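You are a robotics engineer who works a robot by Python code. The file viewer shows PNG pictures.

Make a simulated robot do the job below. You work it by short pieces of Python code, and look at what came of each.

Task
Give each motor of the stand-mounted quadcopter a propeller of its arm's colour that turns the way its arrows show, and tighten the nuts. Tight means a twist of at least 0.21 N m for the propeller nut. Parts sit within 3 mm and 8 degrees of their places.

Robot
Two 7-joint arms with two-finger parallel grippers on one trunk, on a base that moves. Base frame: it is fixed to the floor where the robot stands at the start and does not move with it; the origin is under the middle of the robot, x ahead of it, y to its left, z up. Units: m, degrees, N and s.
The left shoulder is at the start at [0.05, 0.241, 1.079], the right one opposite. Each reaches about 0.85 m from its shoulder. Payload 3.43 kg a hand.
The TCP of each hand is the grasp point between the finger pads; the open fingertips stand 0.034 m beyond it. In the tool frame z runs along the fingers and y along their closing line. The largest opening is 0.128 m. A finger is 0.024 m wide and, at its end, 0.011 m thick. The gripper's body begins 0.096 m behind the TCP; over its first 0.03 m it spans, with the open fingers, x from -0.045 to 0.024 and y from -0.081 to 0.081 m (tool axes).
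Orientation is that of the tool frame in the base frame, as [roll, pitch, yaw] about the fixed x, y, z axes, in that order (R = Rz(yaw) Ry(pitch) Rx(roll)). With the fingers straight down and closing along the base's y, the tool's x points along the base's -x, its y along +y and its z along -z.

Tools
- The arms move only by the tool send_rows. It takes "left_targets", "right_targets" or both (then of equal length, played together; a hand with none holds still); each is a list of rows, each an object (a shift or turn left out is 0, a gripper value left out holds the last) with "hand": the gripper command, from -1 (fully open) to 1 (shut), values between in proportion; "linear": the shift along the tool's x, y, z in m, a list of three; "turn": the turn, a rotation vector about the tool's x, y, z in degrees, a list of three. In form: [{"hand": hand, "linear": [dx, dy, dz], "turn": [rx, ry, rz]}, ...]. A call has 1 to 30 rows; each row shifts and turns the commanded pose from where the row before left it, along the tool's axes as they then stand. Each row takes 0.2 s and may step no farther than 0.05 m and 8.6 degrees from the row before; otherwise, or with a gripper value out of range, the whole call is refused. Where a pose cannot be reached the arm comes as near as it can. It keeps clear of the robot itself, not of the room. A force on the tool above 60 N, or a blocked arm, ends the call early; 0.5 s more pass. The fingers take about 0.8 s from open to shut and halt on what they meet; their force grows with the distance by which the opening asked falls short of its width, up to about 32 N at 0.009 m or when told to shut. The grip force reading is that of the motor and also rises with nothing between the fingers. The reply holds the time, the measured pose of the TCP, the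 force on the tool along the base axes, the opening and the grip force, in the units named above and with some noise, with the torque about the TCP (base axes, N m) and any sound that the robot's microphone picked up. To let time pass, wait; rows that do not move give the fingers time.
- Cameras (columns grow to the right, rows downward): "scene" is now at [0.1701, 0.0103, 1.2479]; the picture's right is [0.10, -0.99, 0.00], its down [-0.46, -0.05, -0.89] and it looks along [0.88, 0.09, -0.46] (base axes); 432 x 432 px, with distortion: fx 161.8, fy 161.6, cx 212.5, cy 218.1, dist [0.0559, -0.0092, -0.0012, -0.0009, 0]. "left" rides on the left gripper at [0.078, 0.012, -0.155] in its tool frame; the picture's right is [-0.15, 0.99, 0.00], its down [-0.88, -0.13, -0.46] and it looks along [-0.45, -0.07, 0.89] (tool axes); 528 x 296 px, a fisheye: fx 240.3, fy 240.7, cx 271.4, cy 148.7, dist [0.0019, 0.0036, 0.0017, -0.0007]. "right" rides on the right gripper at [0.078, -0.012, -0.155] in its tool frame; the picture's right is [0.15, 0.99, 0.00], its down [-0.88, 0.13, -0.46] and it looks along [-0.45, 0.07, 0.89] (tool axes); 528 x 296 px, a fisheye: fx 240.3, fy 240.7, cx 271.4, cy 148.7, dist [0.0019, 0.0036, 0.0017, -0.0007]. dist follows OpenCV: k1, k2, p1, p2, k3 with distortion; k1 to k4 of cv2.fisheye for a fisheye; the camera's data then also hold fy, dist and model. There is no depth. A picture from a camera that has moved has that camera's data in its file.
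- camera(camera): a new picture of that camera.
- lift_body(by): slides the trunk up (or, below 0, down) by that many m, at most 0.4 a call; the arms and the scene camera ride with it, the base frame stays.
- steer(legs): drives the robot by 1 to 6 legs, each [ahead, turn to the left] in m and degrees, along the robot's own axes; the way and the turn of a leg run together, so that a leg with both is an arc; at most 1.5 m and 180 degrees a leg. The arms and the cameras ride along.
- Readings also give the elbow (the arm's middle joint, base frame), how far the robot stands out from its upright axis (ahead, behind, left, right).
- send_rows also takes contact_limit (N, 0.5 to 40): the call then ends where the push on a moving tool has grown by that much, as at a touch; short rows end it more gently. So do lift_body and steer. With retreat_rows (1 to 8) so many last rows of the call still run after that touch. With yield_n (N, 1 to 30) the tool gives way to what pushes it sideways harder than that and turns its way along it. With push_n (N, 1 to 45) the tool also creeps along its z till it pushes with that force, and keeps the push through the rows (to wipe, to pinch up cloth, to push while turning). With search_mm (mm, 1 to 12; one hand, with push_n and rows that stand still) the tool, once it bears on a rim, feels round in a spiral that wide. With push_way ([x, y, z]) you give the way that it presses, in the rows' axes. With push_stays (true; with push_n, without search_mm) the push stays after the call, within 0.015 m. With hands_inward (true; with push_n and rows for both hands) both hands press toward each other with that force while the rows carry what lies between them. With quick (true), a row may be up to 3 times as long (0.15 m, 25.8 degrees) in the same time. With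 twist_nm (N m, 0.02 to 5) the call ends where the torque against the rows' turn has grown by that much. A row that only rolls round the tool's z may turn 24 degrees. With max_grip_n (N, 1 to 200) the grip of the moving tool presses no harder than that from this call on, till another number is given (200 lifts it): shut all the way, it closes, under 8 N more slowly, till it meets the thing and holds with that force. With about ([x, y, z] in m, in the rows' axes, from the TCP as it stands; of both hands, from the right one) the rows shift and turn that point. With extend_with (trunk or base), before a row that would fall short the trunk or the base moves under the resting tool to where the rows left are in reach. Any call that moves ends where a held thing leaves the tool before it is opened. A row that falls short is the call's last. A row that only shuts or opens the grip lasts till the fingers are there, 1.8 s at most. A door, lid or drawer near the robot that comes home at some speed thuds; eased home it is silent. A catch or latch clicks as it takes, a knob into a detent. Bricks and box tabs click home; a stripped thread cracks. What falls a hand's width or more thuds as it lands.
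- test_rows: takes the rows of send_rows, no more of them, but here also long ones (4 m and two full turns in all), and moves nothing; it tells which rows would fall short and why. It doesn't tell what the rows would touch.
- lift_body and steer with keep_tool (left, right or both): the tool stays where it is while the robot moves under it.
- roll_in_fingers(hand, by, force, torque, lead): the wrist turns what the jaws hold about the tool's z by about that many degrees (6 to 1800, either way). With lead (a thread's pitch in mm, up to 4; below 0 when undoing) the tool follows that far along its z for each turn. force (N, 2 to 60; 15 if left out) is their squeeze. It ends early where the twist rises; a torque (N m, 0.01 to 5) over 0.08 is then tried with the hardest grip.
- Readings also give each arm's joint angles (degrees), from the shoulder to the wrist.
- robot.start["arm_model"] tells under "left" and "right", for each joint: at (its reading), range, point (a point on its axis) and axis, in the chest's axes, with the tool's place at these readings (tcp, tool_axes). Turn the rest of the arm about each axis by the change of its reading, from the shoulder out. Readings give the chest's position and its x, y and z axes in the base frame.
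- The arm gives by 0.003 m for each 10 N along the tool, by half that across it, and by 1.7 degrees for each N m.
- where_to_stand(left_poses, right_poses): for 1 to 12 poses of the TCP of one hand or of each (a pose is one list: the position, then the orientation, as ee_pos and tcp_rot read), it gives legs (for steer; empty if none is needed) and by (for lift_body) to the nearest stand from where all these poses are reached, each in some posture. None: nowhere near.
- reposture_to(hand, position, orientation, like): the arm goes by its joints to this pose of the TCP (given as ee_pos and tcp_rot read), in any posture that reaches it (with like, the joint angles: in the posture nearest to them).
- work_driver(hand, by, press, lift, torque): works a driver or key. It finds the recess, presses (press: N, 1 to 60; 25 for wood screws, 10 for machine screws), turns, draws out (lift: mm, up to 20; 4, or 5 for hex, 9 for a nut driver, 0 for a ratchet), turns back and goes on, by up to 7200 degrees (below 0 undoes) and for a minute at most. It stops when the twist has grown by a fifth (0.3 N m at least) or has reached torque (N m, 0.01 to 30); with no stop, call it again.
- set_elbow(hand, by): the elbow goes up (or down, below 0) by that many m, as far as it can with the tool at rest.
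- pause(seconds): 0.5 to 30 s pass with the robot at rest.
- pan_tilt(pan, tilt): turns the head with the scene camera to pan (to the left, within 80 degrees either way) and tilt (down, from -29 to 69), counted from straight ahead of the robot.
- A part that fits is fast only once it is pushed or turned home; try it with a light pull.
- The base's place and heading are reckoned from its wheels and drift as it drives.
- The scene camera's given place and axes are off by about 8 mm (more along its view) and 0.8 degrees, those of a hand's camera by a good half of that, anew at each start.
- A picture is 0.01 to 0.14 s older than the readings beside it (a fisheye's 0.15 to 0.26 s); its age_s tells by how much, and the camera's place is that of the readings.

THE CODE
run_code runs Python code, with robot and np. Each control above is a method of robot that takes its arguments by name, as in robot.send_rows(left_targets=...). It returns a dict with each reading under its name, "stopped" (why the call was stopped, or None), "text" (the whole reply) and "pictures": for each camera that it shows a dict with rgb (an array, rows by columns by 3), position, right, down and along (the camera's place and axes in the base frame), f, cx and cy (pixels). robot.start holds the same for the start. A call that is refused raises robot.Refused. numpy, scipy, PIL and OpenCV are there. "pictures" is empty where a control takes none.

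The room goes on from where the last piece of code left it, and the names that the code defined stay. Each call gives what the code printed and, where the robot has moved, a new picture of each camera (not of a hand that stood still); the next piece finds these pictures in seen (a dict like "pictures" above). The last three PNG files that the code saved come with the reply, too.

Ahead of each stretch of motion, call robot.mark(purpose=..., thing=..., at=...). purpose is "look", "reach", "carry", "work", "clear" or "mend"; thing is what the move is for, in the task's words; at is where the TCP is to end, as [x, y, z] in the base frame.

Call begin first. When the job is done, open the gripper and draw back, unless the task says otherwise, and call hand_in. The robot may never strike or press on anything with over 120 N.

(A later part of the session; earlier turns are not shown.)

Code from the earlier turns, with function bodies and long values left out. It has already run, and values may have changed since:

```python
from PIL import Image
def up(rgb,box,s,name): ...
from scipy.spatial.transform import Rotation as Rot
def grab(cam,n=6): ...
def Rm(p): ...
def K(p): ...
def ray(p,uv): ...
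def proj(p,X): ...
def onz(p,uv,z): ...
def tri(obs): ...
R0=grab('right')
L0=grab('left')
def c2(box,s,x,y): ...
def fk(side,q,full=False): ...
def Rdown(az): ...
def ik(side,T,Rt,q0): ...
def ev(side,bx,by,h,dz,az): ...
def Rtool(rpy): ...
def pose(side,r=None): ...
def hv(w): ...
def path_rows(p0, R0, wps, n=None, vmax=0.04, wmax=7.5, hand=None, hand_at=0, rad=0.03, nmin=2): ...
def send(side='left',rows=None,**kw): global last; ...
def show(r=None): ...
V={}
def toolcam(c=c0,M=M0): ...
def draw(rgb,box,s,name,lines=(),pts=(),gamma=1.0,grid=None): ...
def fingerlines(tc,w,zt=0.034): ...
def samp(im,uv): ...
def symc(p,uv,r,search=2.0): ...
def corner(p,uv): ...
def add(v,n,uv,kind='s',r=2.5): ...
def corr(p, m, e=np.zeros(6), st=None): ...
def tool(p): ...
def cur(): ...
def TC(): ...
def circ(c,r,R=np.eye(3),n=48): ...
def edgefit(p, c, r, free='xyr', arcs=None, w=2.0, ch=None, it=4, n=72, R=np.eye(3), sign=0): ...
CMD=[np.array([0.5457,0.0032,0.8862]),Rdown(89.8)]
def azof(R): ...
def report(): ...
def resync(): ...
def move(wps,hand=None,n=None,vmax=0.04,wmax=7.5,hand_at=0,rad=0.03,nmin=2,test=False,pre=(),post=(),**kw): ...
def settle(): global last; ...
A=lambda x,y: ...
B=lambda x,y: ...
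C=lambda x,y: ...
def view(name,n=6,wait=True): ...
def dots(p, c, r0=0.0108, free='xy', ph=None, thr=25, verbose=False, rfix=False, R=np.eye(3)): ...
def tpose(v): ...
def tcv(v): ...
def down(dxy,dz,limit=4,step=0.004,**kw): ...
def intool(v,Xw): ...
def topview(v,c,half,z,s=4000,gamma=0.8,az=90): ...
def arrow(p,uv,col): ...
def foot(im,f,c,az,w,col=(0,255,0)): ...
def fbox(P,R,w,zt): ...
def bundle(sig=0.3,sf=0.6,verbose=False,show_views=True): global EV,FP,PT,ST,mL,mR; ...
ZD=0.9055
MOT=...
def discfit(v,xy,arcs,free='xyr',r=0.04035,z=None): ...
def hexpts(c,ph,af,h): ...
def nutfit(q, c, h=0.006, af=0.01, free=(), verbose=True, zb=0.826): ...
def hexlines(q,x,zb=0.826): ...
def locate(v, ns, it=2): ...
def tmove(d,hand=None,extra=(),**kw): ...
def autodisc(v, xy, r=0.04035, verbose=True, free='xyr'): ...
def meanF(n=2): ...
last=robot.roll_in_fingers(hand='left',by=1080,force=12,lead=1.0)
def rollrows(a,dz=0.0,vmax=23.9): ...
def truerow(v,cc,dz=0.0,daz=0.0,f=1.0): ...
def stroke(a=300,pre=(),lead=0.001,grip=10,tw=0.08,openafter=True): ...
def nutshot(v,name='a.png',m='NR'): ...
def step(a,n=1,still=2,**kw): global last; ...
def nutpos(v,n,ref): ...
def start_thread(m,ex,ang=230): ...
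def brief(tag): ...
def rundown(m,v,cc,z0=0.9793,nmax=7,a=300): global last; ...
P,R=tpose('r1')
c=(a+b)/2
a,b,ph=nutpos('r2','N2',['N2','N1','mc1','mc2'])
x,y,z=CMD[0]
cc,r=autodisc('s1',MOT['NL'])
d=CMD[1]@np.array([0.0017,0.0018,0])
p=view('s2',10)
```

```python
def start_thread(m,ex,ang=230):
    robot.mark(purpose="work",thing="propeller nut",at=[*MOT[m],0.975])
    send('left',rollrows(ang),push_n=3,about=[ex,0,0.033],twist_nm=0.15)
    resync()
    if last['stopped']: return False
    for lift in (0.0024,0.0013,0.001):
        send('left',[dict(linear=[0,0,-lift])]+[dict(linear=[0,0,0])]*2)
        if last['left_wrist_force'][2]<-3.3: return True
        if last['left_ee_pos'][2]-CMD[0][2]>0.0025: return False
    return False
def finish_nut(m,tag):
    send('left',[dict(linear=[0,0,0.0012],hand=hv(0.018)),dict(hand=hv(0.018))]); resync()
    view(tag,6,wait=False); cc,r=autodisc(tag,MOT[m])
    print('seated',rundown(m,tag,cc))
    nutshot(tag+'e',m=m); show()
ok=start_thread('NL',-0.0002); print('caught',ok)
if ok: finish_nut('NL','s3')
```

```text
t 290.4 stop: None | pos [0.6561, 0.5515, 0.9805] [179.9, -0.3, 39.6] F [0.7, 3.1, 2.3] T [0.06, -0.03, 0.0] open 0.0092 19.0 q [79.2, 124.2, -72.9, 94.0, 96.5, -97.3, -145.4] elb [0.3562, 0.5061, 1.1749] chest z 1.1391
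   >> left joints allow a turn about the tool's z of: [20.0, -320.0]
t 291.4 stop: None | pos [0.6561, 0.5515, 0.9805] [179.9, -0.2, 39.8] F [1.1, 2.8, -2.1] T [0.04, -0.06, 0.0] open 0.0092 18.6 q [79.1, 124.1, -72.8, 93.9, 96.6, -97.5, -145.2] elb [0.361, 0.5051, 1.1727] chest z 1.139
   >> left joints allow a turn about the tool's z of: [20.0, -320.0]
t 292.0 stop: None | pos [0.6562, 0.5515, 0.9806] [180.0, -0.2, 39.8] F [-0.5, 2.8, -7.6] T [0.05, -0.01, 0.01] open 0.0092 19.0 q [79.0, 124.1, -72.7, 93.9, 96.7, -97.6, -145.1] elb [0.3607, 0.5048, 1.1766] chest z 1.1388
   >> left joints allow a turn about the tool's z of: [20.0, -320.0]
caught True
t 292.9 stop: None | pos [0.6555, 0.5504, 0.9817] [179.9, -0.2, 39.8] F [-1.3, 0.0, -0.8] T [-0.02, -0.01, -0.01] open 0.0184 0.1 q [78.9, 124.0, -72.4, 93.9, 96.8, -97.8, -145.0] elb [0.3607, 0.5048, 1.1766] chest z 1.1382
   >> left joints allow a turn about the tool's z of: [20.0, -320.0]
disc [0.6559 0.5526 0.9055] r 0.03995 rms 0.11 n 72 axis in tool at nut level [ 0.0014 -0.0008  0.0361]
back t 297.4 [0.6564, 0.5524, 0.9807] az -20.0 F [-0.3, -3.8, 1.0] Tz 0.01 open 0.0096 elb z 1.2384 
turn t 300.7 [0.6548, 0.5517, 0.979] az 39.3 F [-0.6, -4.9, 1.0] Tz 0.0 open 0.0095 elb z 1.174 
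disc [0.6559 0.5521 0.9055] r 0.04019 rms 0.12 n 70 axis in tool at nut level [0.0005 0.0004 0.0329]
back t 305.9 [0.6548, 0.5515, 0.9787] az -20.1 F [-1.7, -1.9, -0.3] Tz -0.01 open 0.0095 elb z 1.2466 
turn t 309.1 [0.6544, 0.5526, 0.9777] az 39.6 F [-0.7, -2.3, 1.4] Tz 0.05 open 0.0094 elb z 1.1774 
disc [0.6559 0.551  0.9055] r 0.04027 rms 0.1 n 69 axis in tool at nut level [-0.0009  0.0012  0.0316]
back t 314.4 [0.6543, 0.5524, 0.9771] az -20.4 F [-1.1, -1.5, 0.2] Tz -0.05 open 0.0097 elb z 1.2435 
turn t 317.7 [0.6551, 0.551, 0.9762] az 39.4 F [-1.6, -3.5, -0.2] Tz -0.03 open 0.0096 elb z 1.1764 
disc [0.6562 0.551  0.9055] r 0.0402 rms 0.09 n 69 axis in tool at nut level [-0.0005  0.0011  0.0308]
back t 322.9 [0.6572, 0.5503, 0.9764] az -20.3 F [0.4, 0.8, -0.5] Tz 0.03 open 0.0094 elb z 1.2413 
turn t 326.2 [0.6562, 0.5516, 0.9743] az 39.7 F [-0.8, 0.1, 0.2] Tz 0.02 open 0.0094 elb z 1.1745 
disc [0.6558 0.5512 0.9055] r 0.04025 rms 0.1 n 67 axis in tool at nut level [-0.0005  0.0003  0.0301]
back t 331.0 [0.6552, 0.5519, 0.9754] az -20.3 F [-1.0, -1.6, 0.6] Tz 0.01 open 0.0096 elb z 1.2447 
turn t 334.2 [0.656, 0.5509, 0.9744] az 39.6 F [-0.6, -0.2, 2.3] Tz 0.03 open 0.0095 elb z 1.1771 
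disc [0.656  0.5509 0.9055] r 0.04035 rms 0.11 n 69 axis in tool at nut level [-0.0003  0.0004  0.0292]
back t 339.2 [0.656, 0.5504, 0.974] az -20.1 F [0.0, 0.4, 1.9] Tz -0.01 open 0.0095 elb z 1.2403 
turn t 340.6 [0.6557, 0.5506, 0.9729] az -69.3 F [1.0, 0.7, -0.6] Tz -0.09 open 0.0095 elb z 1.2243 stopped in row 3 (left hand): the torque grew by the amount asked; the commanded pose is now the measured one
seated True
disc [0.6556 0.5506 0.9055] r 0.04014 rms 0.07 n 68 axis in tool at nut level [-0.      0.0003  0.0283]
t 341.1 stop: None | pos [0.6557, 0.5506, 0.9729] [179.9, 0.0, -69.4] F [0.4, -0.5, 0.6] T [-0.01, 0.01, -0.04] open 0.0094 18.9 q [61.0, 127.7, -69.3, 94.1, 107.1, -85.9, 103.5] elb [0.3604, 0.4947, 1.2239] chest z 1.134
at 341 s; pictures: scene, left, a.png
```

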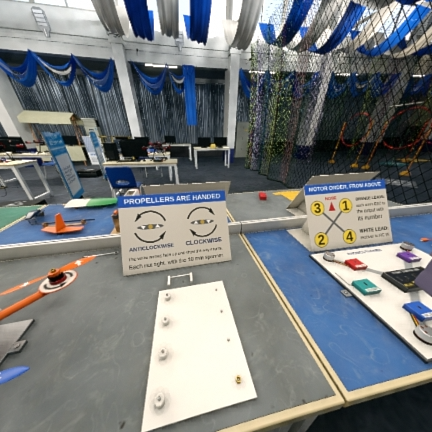

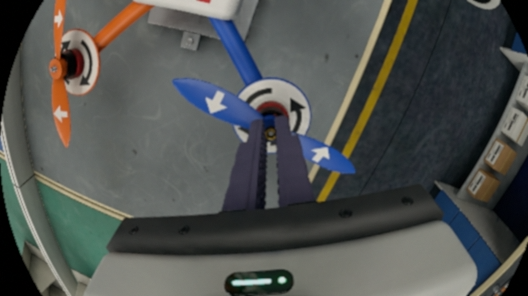

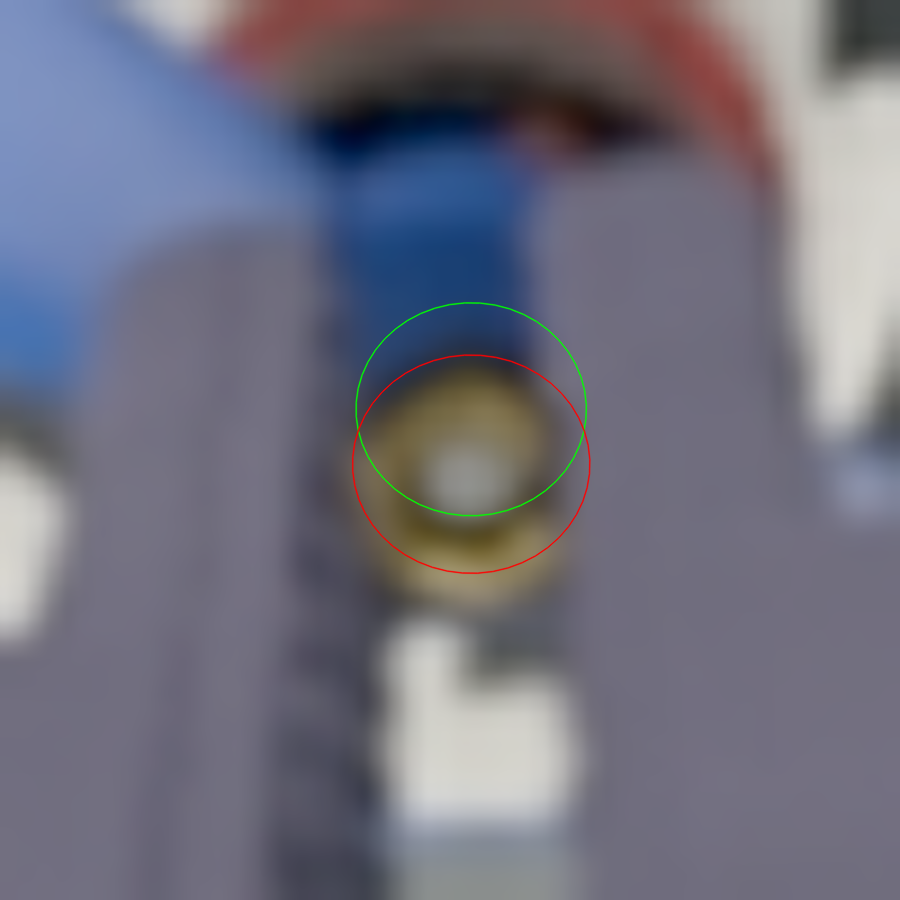

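```python
robot.mark(purpose="clear",thing="propeller nut",at=[CMD[0][0],CMD[0][1],1.0])
send('left',[dict(hand=hv(0.024))])
view('s4',10)
n1=np.array([0.5262,-0.1533,0.83]); PT['N1']=n1.copy()
robot.mark(purpose="reach",thing="propeller nut",at=[n1[0],n1[1],0.8625])
x,y,z=CMD[0]; a0=azof(CMD[1])
move([([x,y,1.004],a0),([0.68,0.32,1.005],255),([0.655,0.08,0.995],220),([n1[0],n1[1],0.915],200),([n1[0],n1[1],0.872],200)],rad=0.025,vmax=0.042,wmax=8.3)
p=view('t1',10); q=corr(p,mL)
a,b,ph=nutpos('t1','N1',['N1','mc2','mc1'])
draw(p['rgb'],(230,85,320,160),11,'a.png',fingerlines(TC(),last['left_opening']),[proj(q,n1)],gamma=0.8)
draw(V['s4']['rgb'],(245,107,295,157),14,'b.png',gamma=0.6)
```

```text
t 341.9 stop: None | pos [0.6557, 0.5507, 0.973] [180.0, 0.0, -69.4] F [0.4, -0.6, 0.4] T [0.01, 0.0, 0.01] open 0.0244 0.2 q [61.0, 127.7, -69.3, 94.0, 107.1, -85.9, 103.5] elb [0.3604, 0.4947, 1.2239] chest z 1.134
   >> left joints allow a turn about the tool's z of: [270.0, -70.0]
t 347.3 stop: None | pos [0.5288, -0.1531, 0.8713] [-179.7, 0.2, -159.8] F [-0.1, 0.4, 0.3] T [-0.01, 0.03, -0.02] open 0.0244 0.1 q [81.3, 9.4, -88.2, 111.2, 81.8, -93.6, 145.5] elb [0.6871, 0.1024, 1.0917] chest z 1.1379
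   >> left joints allow a turn about the tool's z of: [310.0, -30.0]
   cam pose [ 0.5295 -0.1521  0.8706] - CMD mm [ 3.3  1.2 -1.4] read-CMD [ 2.6  0.2 -0.7] tilt [ 0.42 -0.04] az 200.2
locate t1 [ 1.9  0.6 -0.2] [ 0.07 -0.12 -0.13] res [ 0.4 -0.2 -0.1  0.1 -0.2  0.1] TCP [ 0.5295 -0.1523  0.8713]
nut [ 0.5265 -0.1535] flat az 5.1 af 0.0104 h 0.0075 blur 1.42 cost 548.6
in tool: hexfit [0.0035 0.0001 0.0413] sym [ 0.0036 -0.0001  0.0413]
at 348 s; pictures: scene, left, a.png, b.png
```

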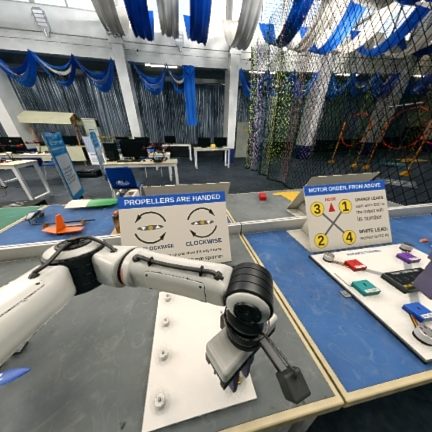

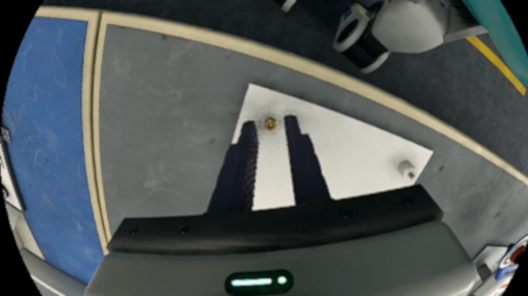

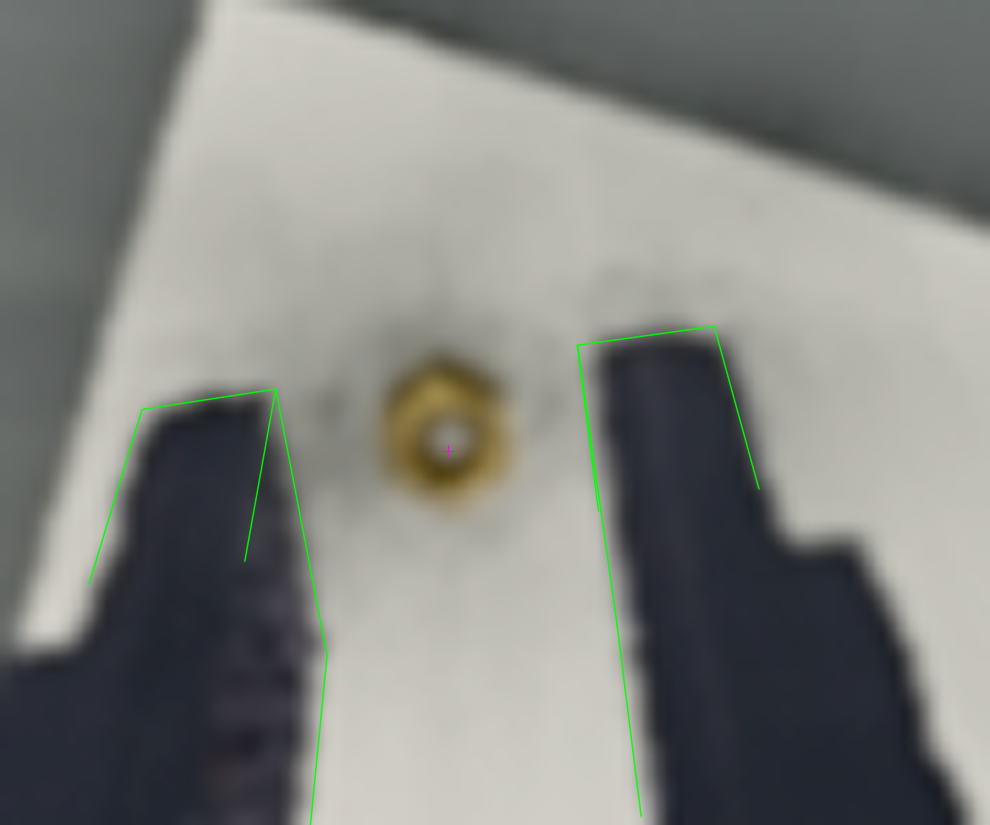

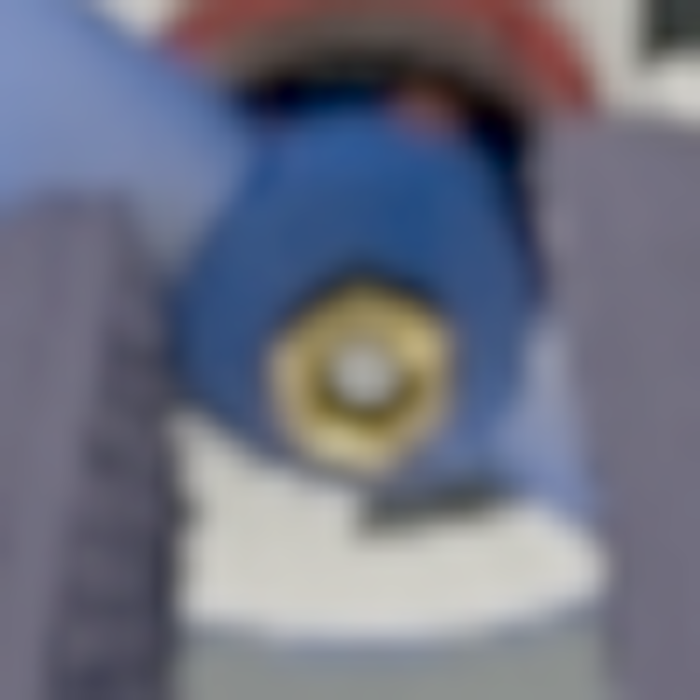

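```python
P,R=tpose('t1'); c=(a+b)/2; PT['N1'][:2]=c
move([(CMD[0]+[c[0]-P[0],c[1]-P[1],0.8625-P[2]],201)],vmax=0.01,wmax=7)
view('t2',10); a,b,ph=nutpos('t2','N1',['N1','mc1','mc2'])
draw(V['t2']['rgb'],(240,100,300,160),12,'a.png',fingerlines(TC(),last['left_opening']),[proj(TC(),[0,0,0.0325])],gamma=0.8)
```

```text
t 348.6 stop: None | pos [0.5246, -0.1534, 0.8625] [-179.8, 0.3, -158.9] F [-0.7, -0.2, 0.3] T [-0.01, 0.0, 0.02] open 0.0244 0.1 q [80.4, 8.8, -89.2, 111.1, 80.6, -93.0, 147.0] elb [0.6835, 0.0998, 1.0868] chest z 1.1379
   >> left joints allow a turn about the tool's z of: [320.0, -30.0]
   cam pose [ 0.5259 -0.1539  0.8624] - CMD mm [ 2.7  0.7 -0.8] read-CMD [ 1.4  1.2 -0.7] tilt [ 0.39 -0.12] az 201.0
locate t2 [ 1.3  0.4 -0. ] [ 0.05 -0.09 -0.02] res [ 0.2 -0.1 -0.1  0.1 -0.   0.1] TCP [ 0.5256 -0.1537  0.8629]
nut [ 0.5265 -0.1538] flat az 17.3 af 0.0104 h 0.0075 blur 1.43 cost 1044.3
in tool: hexfit [-0.0007 -0.0003  0.0329] sym [-0.0007 -0.0004  0.0329]
at 349 s; pictures: scene, left, a.png
```

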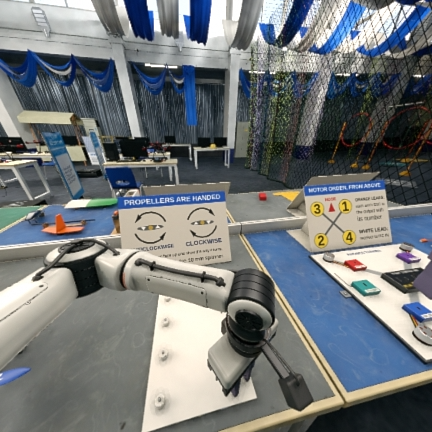

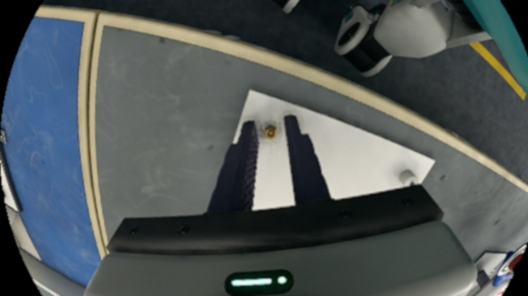

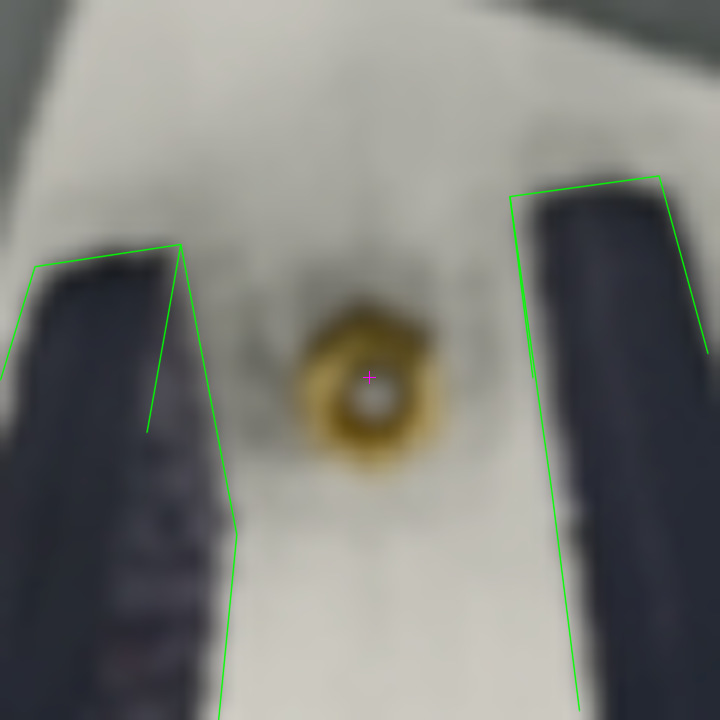

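```python
tmove([-0.0006,-0.0003,0.0005],extra=[dict(hand=1.0)],max_grip_n=18)
MOT['FL']=np.array([0.9040,0.5223])
SP=[1.081,0.235,0.856,180,0,88]
print(robot.where_to_stand(left_poses=[SP])['text'])
print(robot.where_to_stand(left_poses=[SP,[*MOT['FL'],0.98,180,0,180]])['text'])
print(robot.where_to_stand(left_poses=[SP,[*MOT['FL'],0.98,180,0,180],[0.68,0.27,0.98,180,0,180],[0.69,0.5,0.98,180,0,180]])['text'])
draw(V['a1']['rgb'],(0,0,240,296),3,'a.png',gamma=0.7)
draw(V['e1']['rgb'],(0,0,240,296),3,'b.png',gamma=0.7)
draw(V['b1']['rgb'],(0,0,240,296),3,'c.png',gamma=0.7)
```

```text
t 350.4 stop: None | pos [0.5263, -0.1543, 0.8611] [-179.8, 0.3, -158.9] F [-0.1, 0.3, -0.3] T [0.02, 0.0, -0.02] open 0.0093 20.4 q [80.3, 8.9, -89.2, 110.9, 80.5, -92.9, 146.7] elb [0.6844, 0.1011, 1.0869] chest z 1.1379
   >> left joints allow a turn about the tool's z of: [320.0, -30.0]
legs: [[0.0, -78.7], [-0.3824, 0.0], [0.0, 18.7]]
by: -0.1
legs: [[0.0, -78.7], [-0.3824, 0.0], [0.0, 18.7]]
by: -0.1
legs: [[0.0, -78.7], [-0.3824, 0.0], [0.0, 18.7]]
by: -0.2
at 350 s; pictures: scene, left, a.png, b.png, c.png
```

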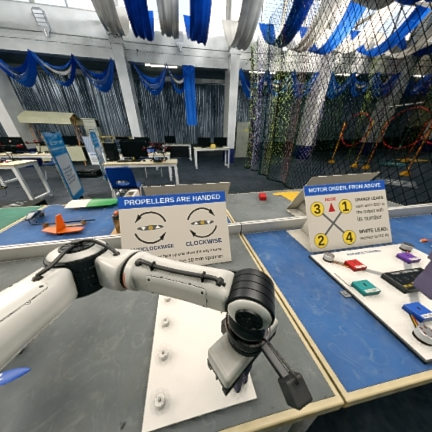

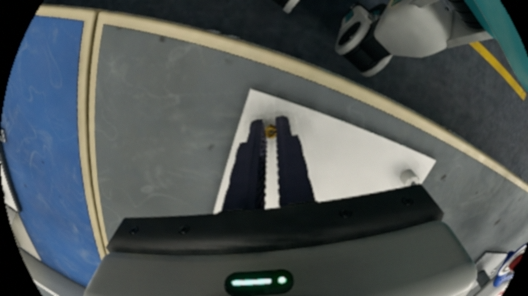

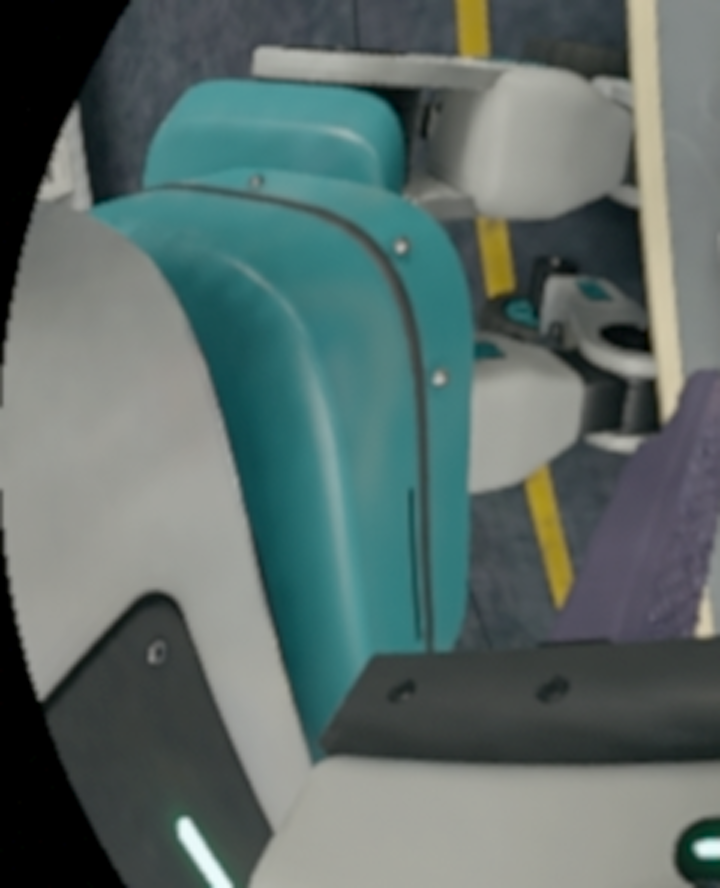

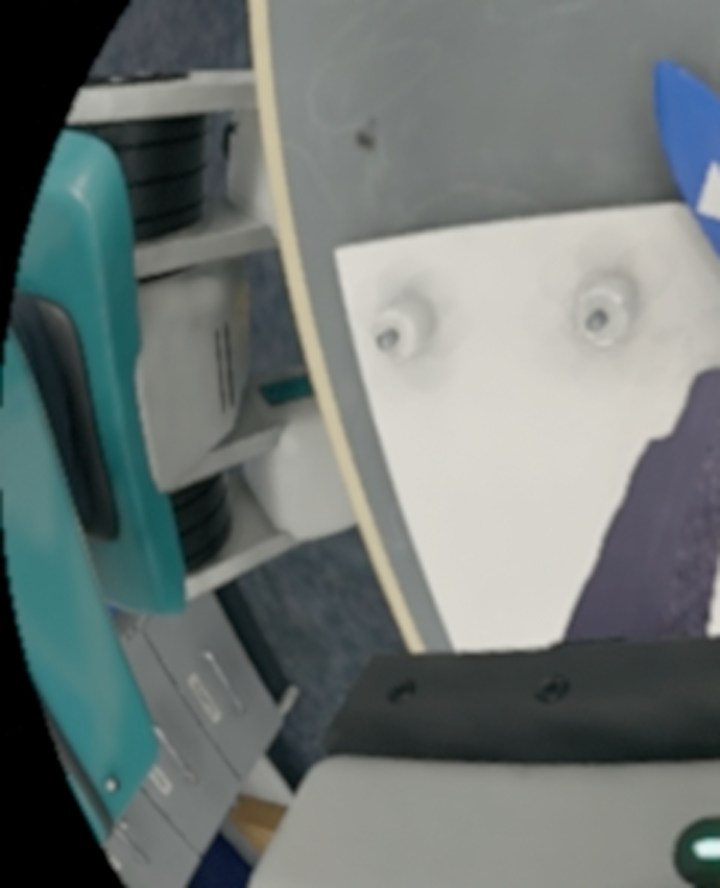

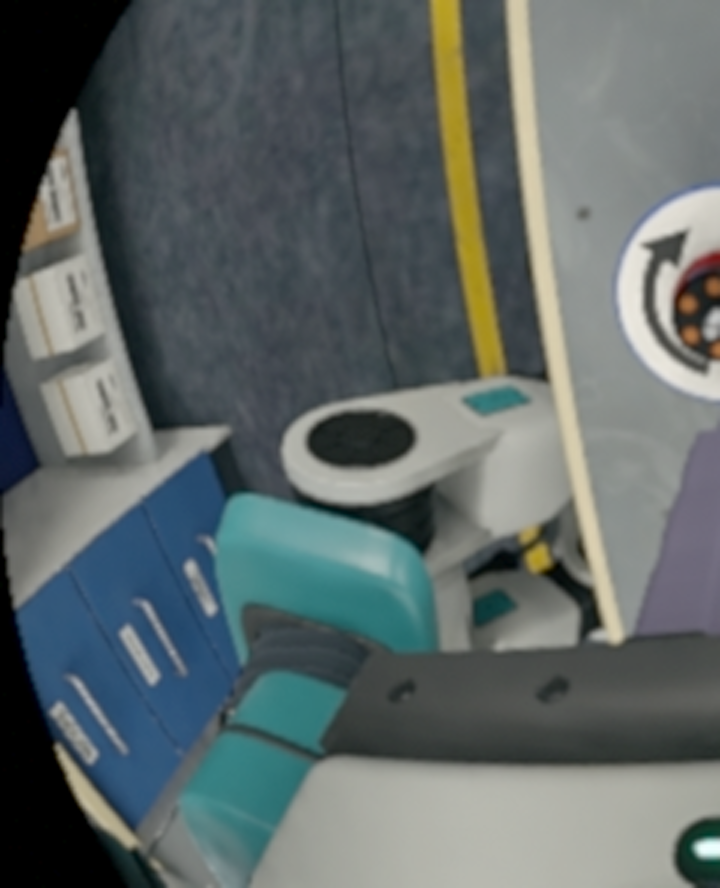

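```python
def inchest(v):
    q=corr(V[v],mL); r=V[v]['read']; c=np.array(r['chest position']); Rc=np.array(r['chest axes']).T
    M=Rc.T@Rm(q); q.update(position=Rc.T@(q['position']-c),right=M[:,0],down=M[:,1],along=M[:,2]); return q
print('chest screw',tri([(inchest('a1'),(145.7,125.6)),(inchest('a2'),(124,153)),(inchest('a3'),(113,165))]))
print('chest screw2',tri([(inchest('a1'),(133.5,81.7)),(inchest('a2'),(105,99)),(inchest('a3'),(91,108))]))
print('pelvis FL corner',tri([(inchest('a1'),(130,36)),(inchest('e1'),(36,52)),(inchest('b1'),(140,190))]))
print('hip plate end',tri([(inchest('a1'),(86,20)),(inchest('b1'),(96,150))]))
print('knee',tri([(inchest('a1'),(208,45)),(inchest('b1'),(192,150))]))
print('edge',onz(corr(V['b1'],mL),[(170,0),(183,120),(203,205)],0.822),onz(corr(V['r2'],mL),[(200,15),(330,23),(450,58)],0.822))
tg=dict(SP=(1.079,0.225,0.858),SPh=(1.079,0.225,0.95),NR=(0.69,0.30,0.98),NL=(0.67,0.49,0.98),FL=(0.87,0.47,0.98),FR=(0.87,0.21,0.98),FLn=(0.904,0.522,0.98))
ev('left',0.277,-0.012,-58,0.03,90)
ev('left',0.277,-0.012,-24,0.06,180)
```

```text
chest screw (array([ 0.1379,  0.0784, -0.2027]), [array([0.9, 0.8]), array([-0.9, -1. ]), array([-0.1, -0. ])])
chest screw2 (array([ 0.1163,  0.1275, -0.2044]), [array([0.4, 0.6]), array([-0.8, -0.9]), array([0.3, 0.1])])
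pelvis FL corner (array([ 0.0315,  0.1578, -0.3527]), [array([8.5, 3.4]), array([-5.7,  0.2]), array([-3.3, -2.4])])
hip plate end (array([-0.1217,  0.1834, -0.3956]), [array([ 5.6, -0.4]), array([-4.6,  1.1])])
knee (array([ 0.0996,  0.1453, -0.5839]), [array([-1.8, -0.3]), array([1.6, 0.2])])
edge [[0.5377 0.4481 0.822 ]
 [0.5145 0.2663 0.822 ]
 [0.4978 0.0976 0.822 ]] [[ 0.4538 -0.2156  0.822 ]
 [ 0.466  -0.1081  0.822 ]
 [ 0.4859  0.022   0.822 ]]
left 0.277 -0.012 -58 0.03 90
   SP [ 101.   91. -105.   37.   93.  -87.  -86.] 0.0 [0.78 0.23 1.11]
   SPh [ 123.   88. -100.   33.   71. -103.  -89.] 0.0 [0.79 0.21 1.12]
   NR [ 170.   82. -147.  144.  127. -115.   30.] 298.2 [0.78 0.21 1.16]
   NL [ 170.   80. -107.  144.  164. -115.   48.] 461.0 [0.77 0.22 1.18]
   FL [  77.  136.  -75.   60.   96. -100. -106.] 0.0 [0.59 0.37 1.16]
   FR [  81.  131.  -68.  105.  100. -103.  -55.] 0.0 [0.62 0.36 1.15]
   FLn [  64.  119.  -79.   19.  106.  -98. -129.] 0.0 [0.69 0.32 1.17]
left 0.277 -0.012 -24 0.06 180
   SP [ 84.  31. -68.   8.  70. -83.   0.] 39.0 [0.73 0.21 1.12]
   SPh [ 93.  31. -69.   7.  68. -91.   0.] 39.0 [0.73 0.21 1.16]
   NR [  92.  108.  -75.  128.  100. -104.   46.] 0.0 [0.47 0.49 1.14]
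   NL [  84.  126.  -74.  106.   96. -100.    5.] 0.0 [0.37 0.49 1.16]
   FL [ 116.   87. -102.   65.   85. -103.    1.] 0.0 [0.58 0.46 1.15]
   FR [ 115.   70. -108.   91.   98.  -95.   44.] 0.0 [0.64 0.4  1.18]
   FLn [ 115.   75. -109.   36.   90.  -98.  -16.] 0.0 [0.62 0.42 1.17]
at 350 s; pictures: none, as the robot has not moved
```

```python
def boxlines(q,x0,x1,y0,y1,z0,z1):
    L=[]
    def seg(a,b): return proj(q,np.linspace(a,b,12))
    for z in(z0,z1):
        c=[(x0,y0,z),(x1,y0,z),(x1,y1,z),(x0,y1,z),(x0,y0,z)]
        L+=[(seg(c[i],c[i+1]),(0,255,0) if z==z1 else (255,0,0)) for i in range(4)]
    for x in(x0,x1):
        for y in(y0,y1): L.append((seg((x,y,z0),(x,y,z1)),(255,255,0)))
    return L
B=(-0.13,0.05,-0.17,0.17,-0.37,-0.31)
ims=[draw(V[v]['rgb'],bx,2,None,boxlines(inchest(v),*B),gamma=0.7) for v,bx in (('a1',(0,0,264,296)),('b1',(0,0,264,296)),('c1',(0,0,264,296)),('o4',(264,0,528,296)),('p1',(0,0,264,296)),('d1',(0,0,264,296)))]
Image.fromarray(np.vstack([np.hstack(ims[:3]),np.hstack(ims[3:])])).save('a.png')
```

```text
at 350 s; pictures: a.png
```

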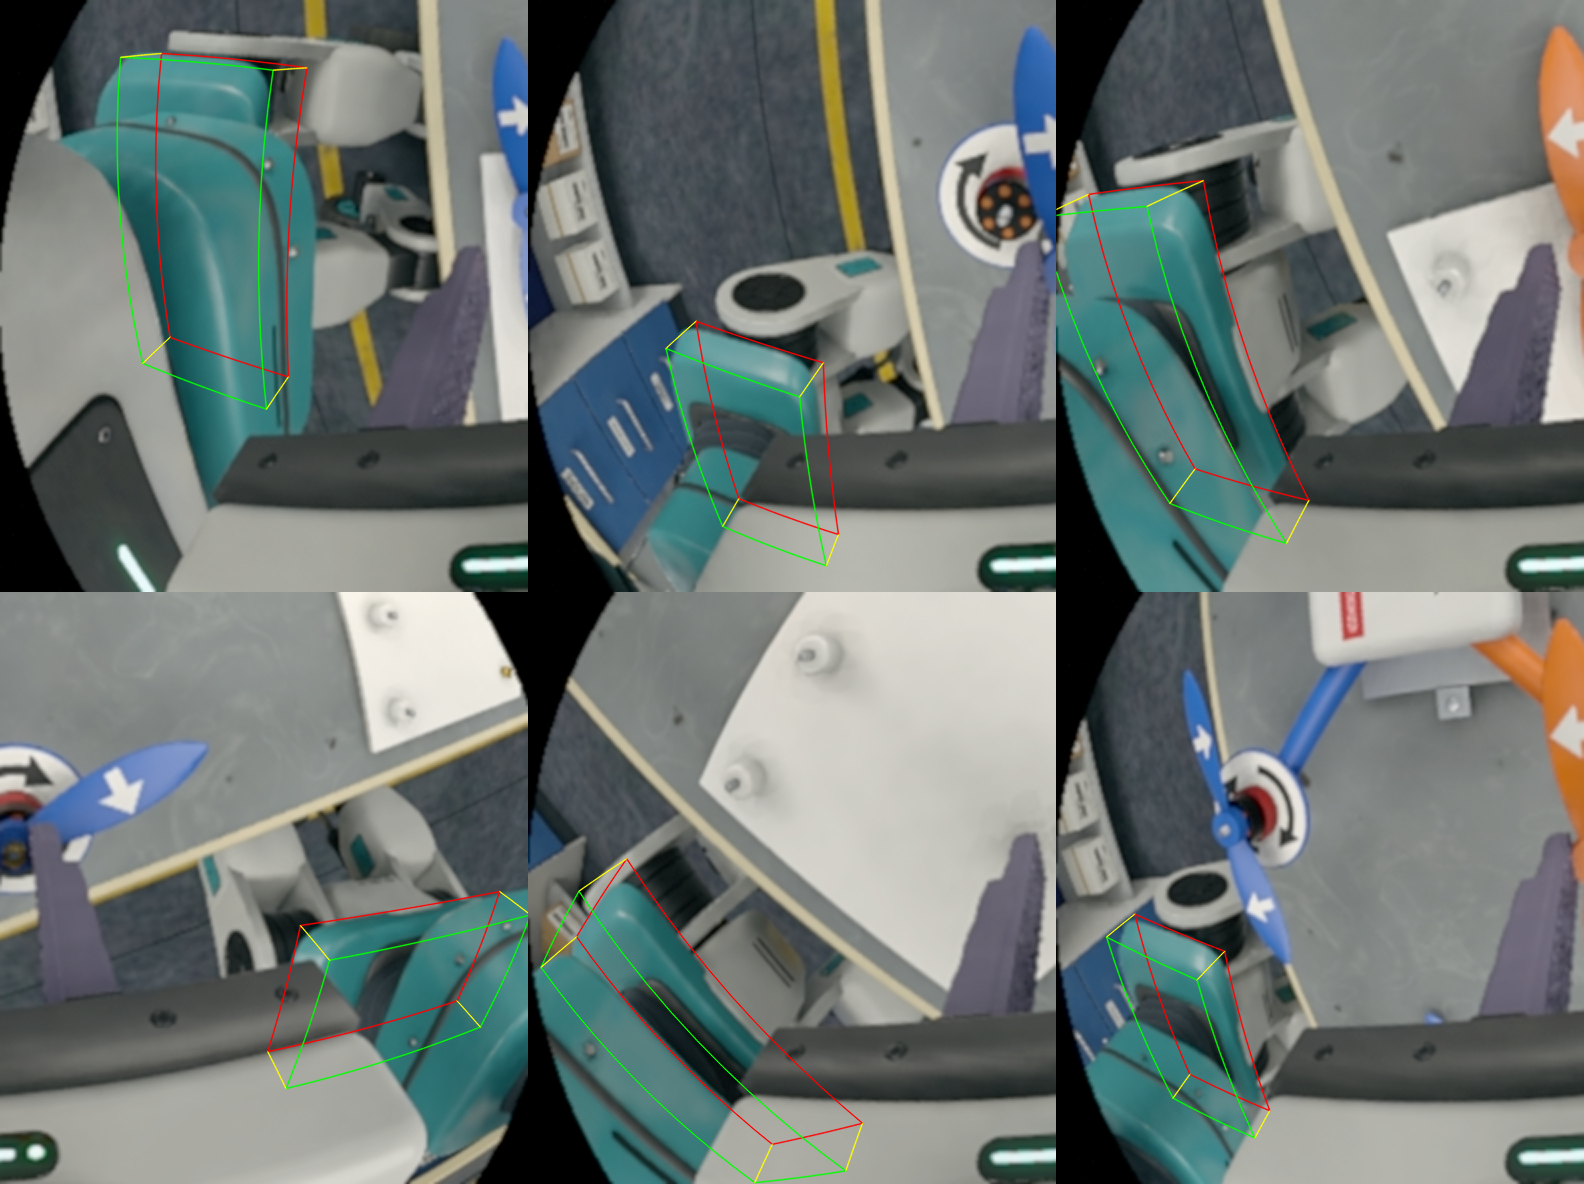

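```python
qL0=corr(L0,mL);qR0=corr(R0,mR)
draw(R0['rgb'],(160,0,400,150),5,'a.png',gamma=0.6)
draw(L0['rgb'],(100,0,340,150),5,'b.png',gamma=0.6)
Rn=grab('right',6); draw(Rn['rgb'],(220,0,460,150),5,'c.png',gamma=0.6)
print('table corner',onz(corr(V['r2'],mL),(84,30),0.822),onz(corr(V['t1'],mL),(100,9),0.822))
print(Rn['position'])
```

```text
table corner [ 0.4406 -0.3427  0.822 ] [ 0.4343 -0.3453  0.822 ]
[ 0.3487 -0.3918  1.3133]
at 350 s; pictures: a.png, b.png, c.png
```

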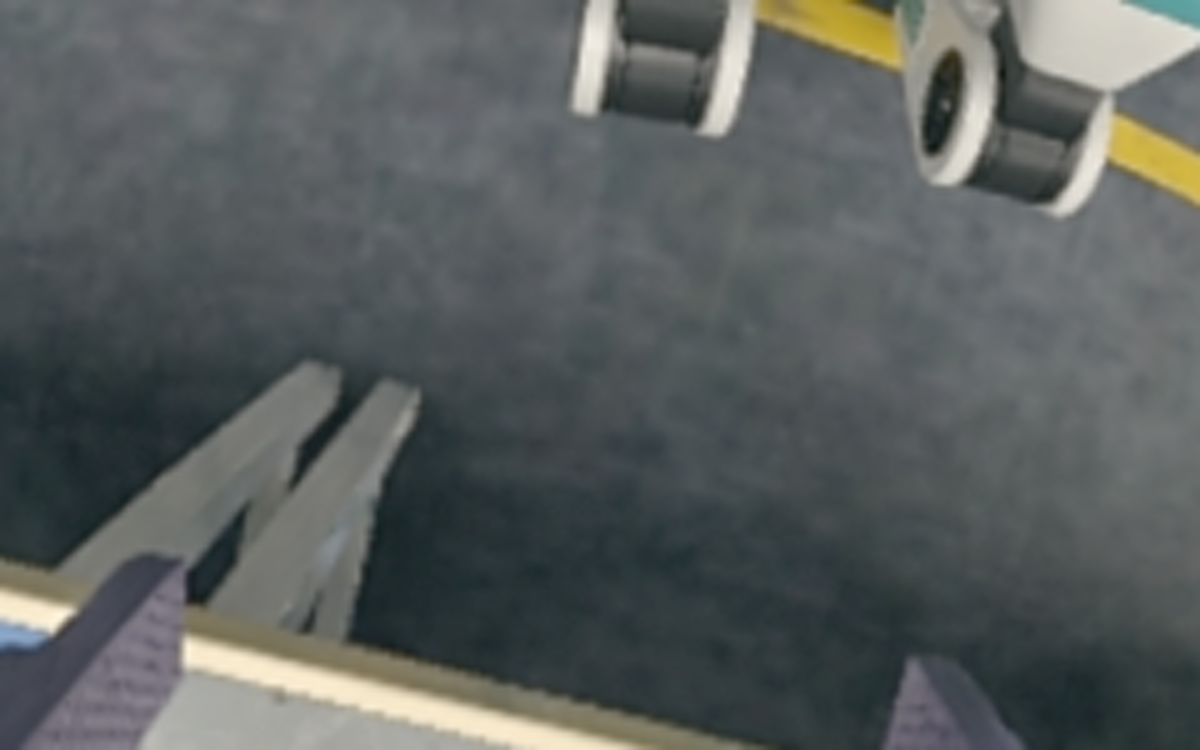

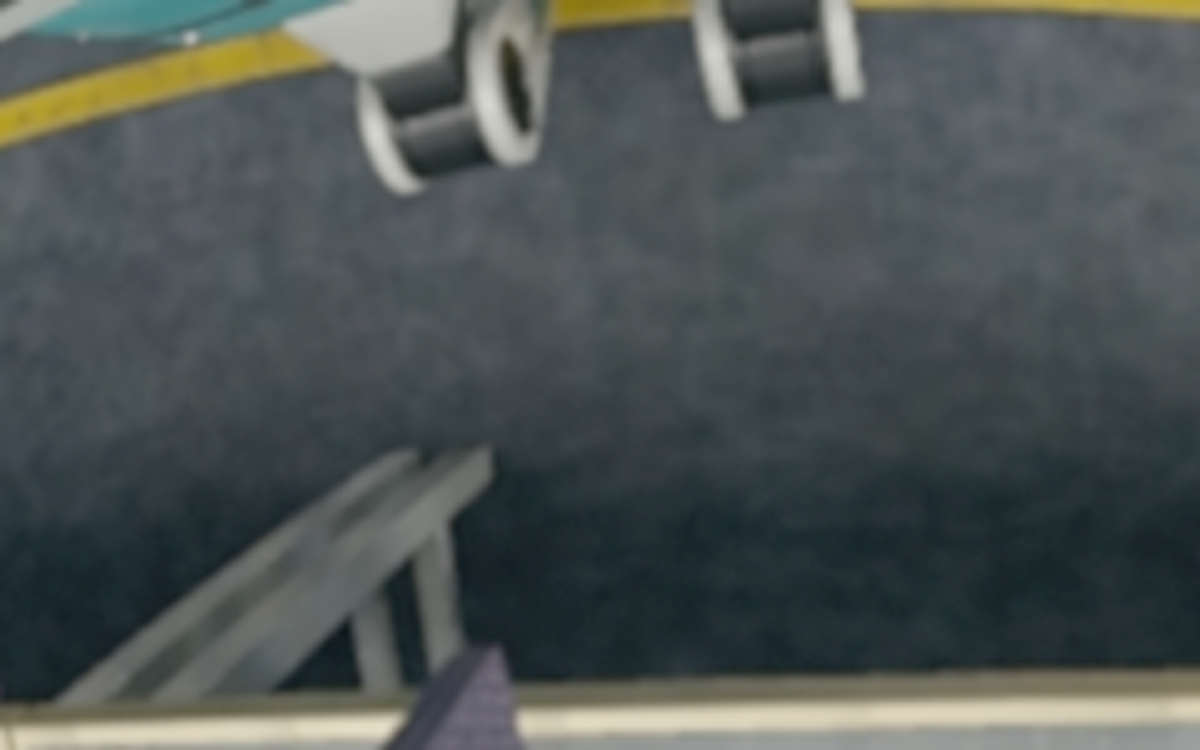

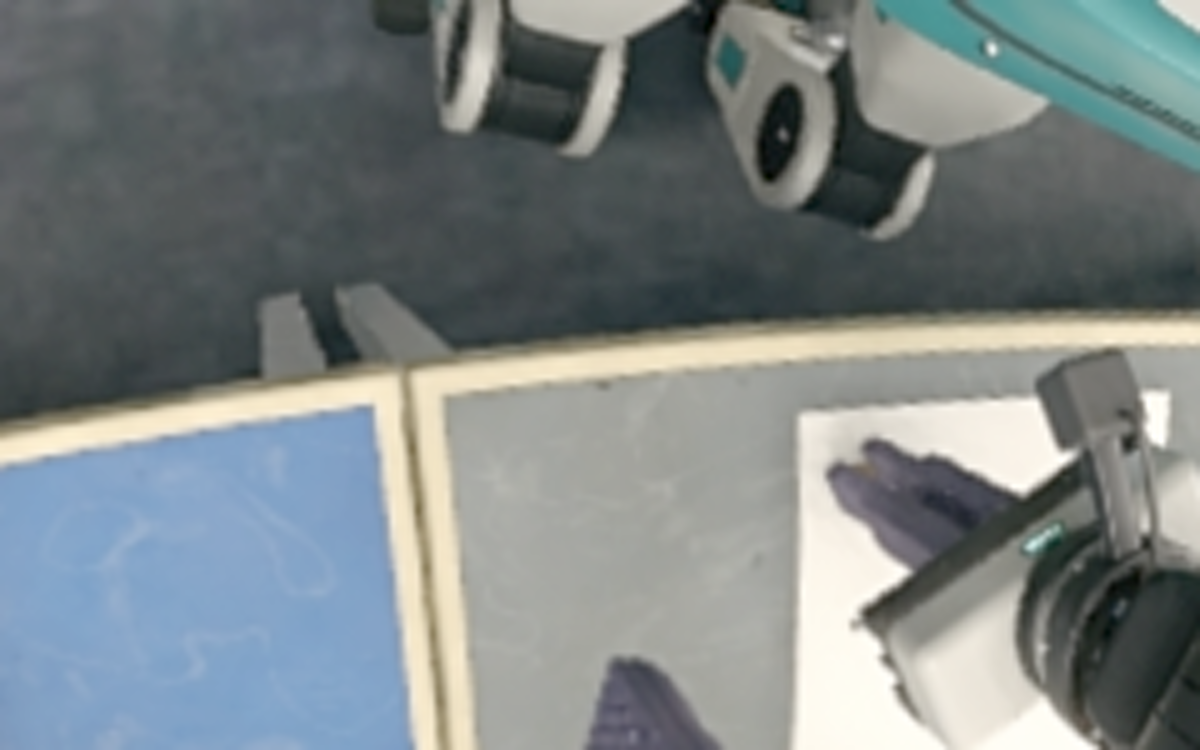

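```python
qn=corr(Rn,mR)
A=lambda x,y:(qR0,c2((160,0),5,x,y));B=lambda x,y:(qL0,c2((100,0),5,x,y));C=lambda x,y:(qn,c2((220,0),5,x,y))
print('leg inner front foot',onz(*A(418,390),0),onz(*B(490,446),0),onz(*C(378,284),0),'outer',onz(*A(383,379),0),onz(*C(337,286),0))
print('R knee outer',tri([A(585,114),B(408,193)]),'inner',tri([A(714,136),B(515,165)]))
print('L knee inner',tri([A(945,186),B(728,120)]),'outer',tri([A(1065,216),B(850,100)]))
k=onz(*C(460,132),0.5); print('R knee now',k, Rot.from_euler('z',23.9,degrees=True).apply(k-[0.2493,0,0]), 'wheel',Rot.from_euler('z',23.9,degrees=True).apply(onz(*C(385,30),0.07)-[0.2493,0,0]))
```

```text
leg inner front foot [ 0.4808 -0.2949  0.    ] [ 0.4817 -0.2966  0.    ] [ 0.4896 -0.2876  0.    ] outer [ 0.4733 -0.3329  0.    ] [ 0.4805 -0.3311  0.    ]
R knee outer (array([ 0.1972, -0.1718,  0.4148]), [array([-0.1,  0.2]), array([-0. , -0.2])]) inner (array([ 0.1974, -0.0838,  0.4123]), [array([-0. ,  0.1]), array([ 0. , -0.1])])
L knee inner (array([0.1979, 0.0812, 0.4159]), [array([-0. ,  0.1]), array([ 0. , -0.1])]) outer (array([0.1977, 0.1713, 0.4246]), [array([-0.1,  0.3]), array([-0. , -0.3])])
R knee now [ 0.3471 -0.2462  0.5   ] [ 0.1891 -0.1854  0.5   ] wheel [ 0.0687 -0.2076  0.07  ]
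at 350 s; pictures: none, as the robot has not moved
```

```python
def tcp_at(m,hd,L=0.065): return (*(MOT[m]+L*np.array([np.cos(np.radians(hd)),np.sin(np.radians(hd))])),0.976)
Rb=Rot.from_euler('z',-28,degrees=True).as_matrix(); cb=np.array([0.335,-0.042,1.138])
q0=np.array([85,90,-80,90,90,-100,0.])
for nm,p,az in [('SP',(1.081,0.235,0.857),86),('SPh',(1.081,0.235,0.9),86),('FLn',(*MOT['FL'],0.98),200)]+[(m+str(hd),tcp_at(m,hd),hd+180) for m,hds in (('NR',(60,30,0)),('NL',(45,0,-50)),('FR',(45,-45,210,150)),('FL',(230,180,130))) for hd in hds]:
    q,e=ik('left',Rb.T@(np.array(p)-cb),Rb.T@Rdown(az),q0); print(nm,np.round(q),round(e,1),(Rb@fk('left',q,True)[2][3]+cb).round(2))
```

```text
SP [ 83.  52. -84.  32.  88. -86. -86.] 0.0 [0.78 0.26 1.11]
SPh [ 89.  53. -86.  34.  88. -91. -85.] 0.0 [0.78 0.26 1.13]
FLn [  77.   96.  -62.   54.   82. -103.    5.] 0.0 [0.63 0.43 1.15]
NR60 [  89.  144.  -73.  133.  102. -102.   79.] 0.0 [0.37 0.43 1.15]
NR30 [ 84. 138. -71. 134. 104. -97.  55.] 0.0 [0.41 0.44 1.17]
NR0 [ 81. 134. -68. 137. 105. -96.  33.] 0.0 [0.43 0.45 1.18]
NL45 [ 76. 132. -78.  77.  99. -94.  19.] 0.0 [0.44 0.45 1.19]
NL0 [ 77. 132. -76.  87.  98. -94. -16.] 0.0 [0.44 0.45 1.19]
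NL-50 [ 82. 138. -76. 102.  97. -97. -57.] 0.0 [0.41 0.44 1.17]
FR45 [  86.   92.  -72.   88.   90. -103.   69.] 0.0 [0.64 0.42 1.14]
FR-45 [  96.   84.  -83.   95.   92. -103.   -6.] 0.0 [0.68 0.4  1.15]
FR210 [  77.  102.  -65.  118.   98. -100. -104.] 0.0 [0.6  0.44 1.16]
FR150 [ 17. 136. -42. 113. 128. -61. 167.] 0.0 [0.56 0.37 1.35]
FL230 [  72.  109.  -66.   78.   94.  -97. -131.] 0.0 [0.57 0.45 1.17]
FL180 [  78.  115.  -72.   87.   90.  -96. -172.] 58.2 [0.53 0.45 1.17]
FL130 [ 69. 103. -61.  51.  89. -99. 107.] 0.0 [0.6  0.44 1.17]
at 350 s; pictures: none, as the robot has not moved
```

```python
robot.mark(purpose="carry",thing="propeller nut",at=[*MOT['FL'],0.98])
CMD[0]=CMD[0]+[0.002,0.0008,0]
x,y,z=CMD[0]
move([([x,y,0.90],201),([0.665,0.08,1.003],220),([0.73,0.33,1.006],250),([0.778,0.602,1.006],274)],rad=0.02,vmax=0.042,wmax=8.3)
last=robot.steer(legs=[[0.095,-4]]); show(); print(last['robot x, y, heading'],last['chest position'])
settle(); resync(); report()
p=view('u1',8,wait=False); q=corr(p,mL)
draw(p['rgb'],(190,30,350,170),6,'a.png',[proj(q,circ([*MOT['FL'],ZD],0.0405))],gamma=0.8)
```

```text
t 355.5 stop: None | pos [0.7757, 0.6022, 1.0068] [179.9, -0.2, -86.1] F [0.1, -0.2, 0.5] T [0.01, 0.01, 0.0] open 0.0093 20.2 q [84.9, 93.7, -59.5, 51.6, 74.0, -110.0, 73.1] elb [0.5177, 0.4826, 1.1467] chest z 1.1356
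   >> left joints allow a turn about the tool's z of: [240.0, -90.0]
   cam pose [0.7759 0.6027 1.0065] - CMD mm [-2.1  0.7  0.5] read-CMD [-2.3  0.2  0.8] tilt [-0.14 -0.2 ] az 274.0
t 359.5 stop: stopped in leg 1: the robot was blocked (the scanner: something stands in the base's way); the commanded pose is now the measured one | pos [0.8662, 0.5468, 1.0076] [-180.0, -0.1, -88.8] F [0.0, 0.4, 0.3] T [-0.01, -0.03, -0.01] open 0.0093 20.0 q [84.8, 93.8, -59.7, 51.9, 74.1, -109.8, 73.3] elb [0.6021, 0.4402, 1.1457] chest z 1.1371
   >> stops so far: 1
   >> stopped in leg 1: the robot was blocked (the scanner: something stands in the base's way); the commanded pose is now the measured one
[0.3163, -0.0291, -26.7] [0.3127, -0.0302, 1.1371]
   cam pose [0.8666 0.5489 1.007 ] - CMD mm [ 0.2  1.  -0.3] read-CMD [-0.2 -1.   0.3] tilt [-0.03  0.01] az 271.3
at 360 s; pictures: scene, right, left, a.png
```

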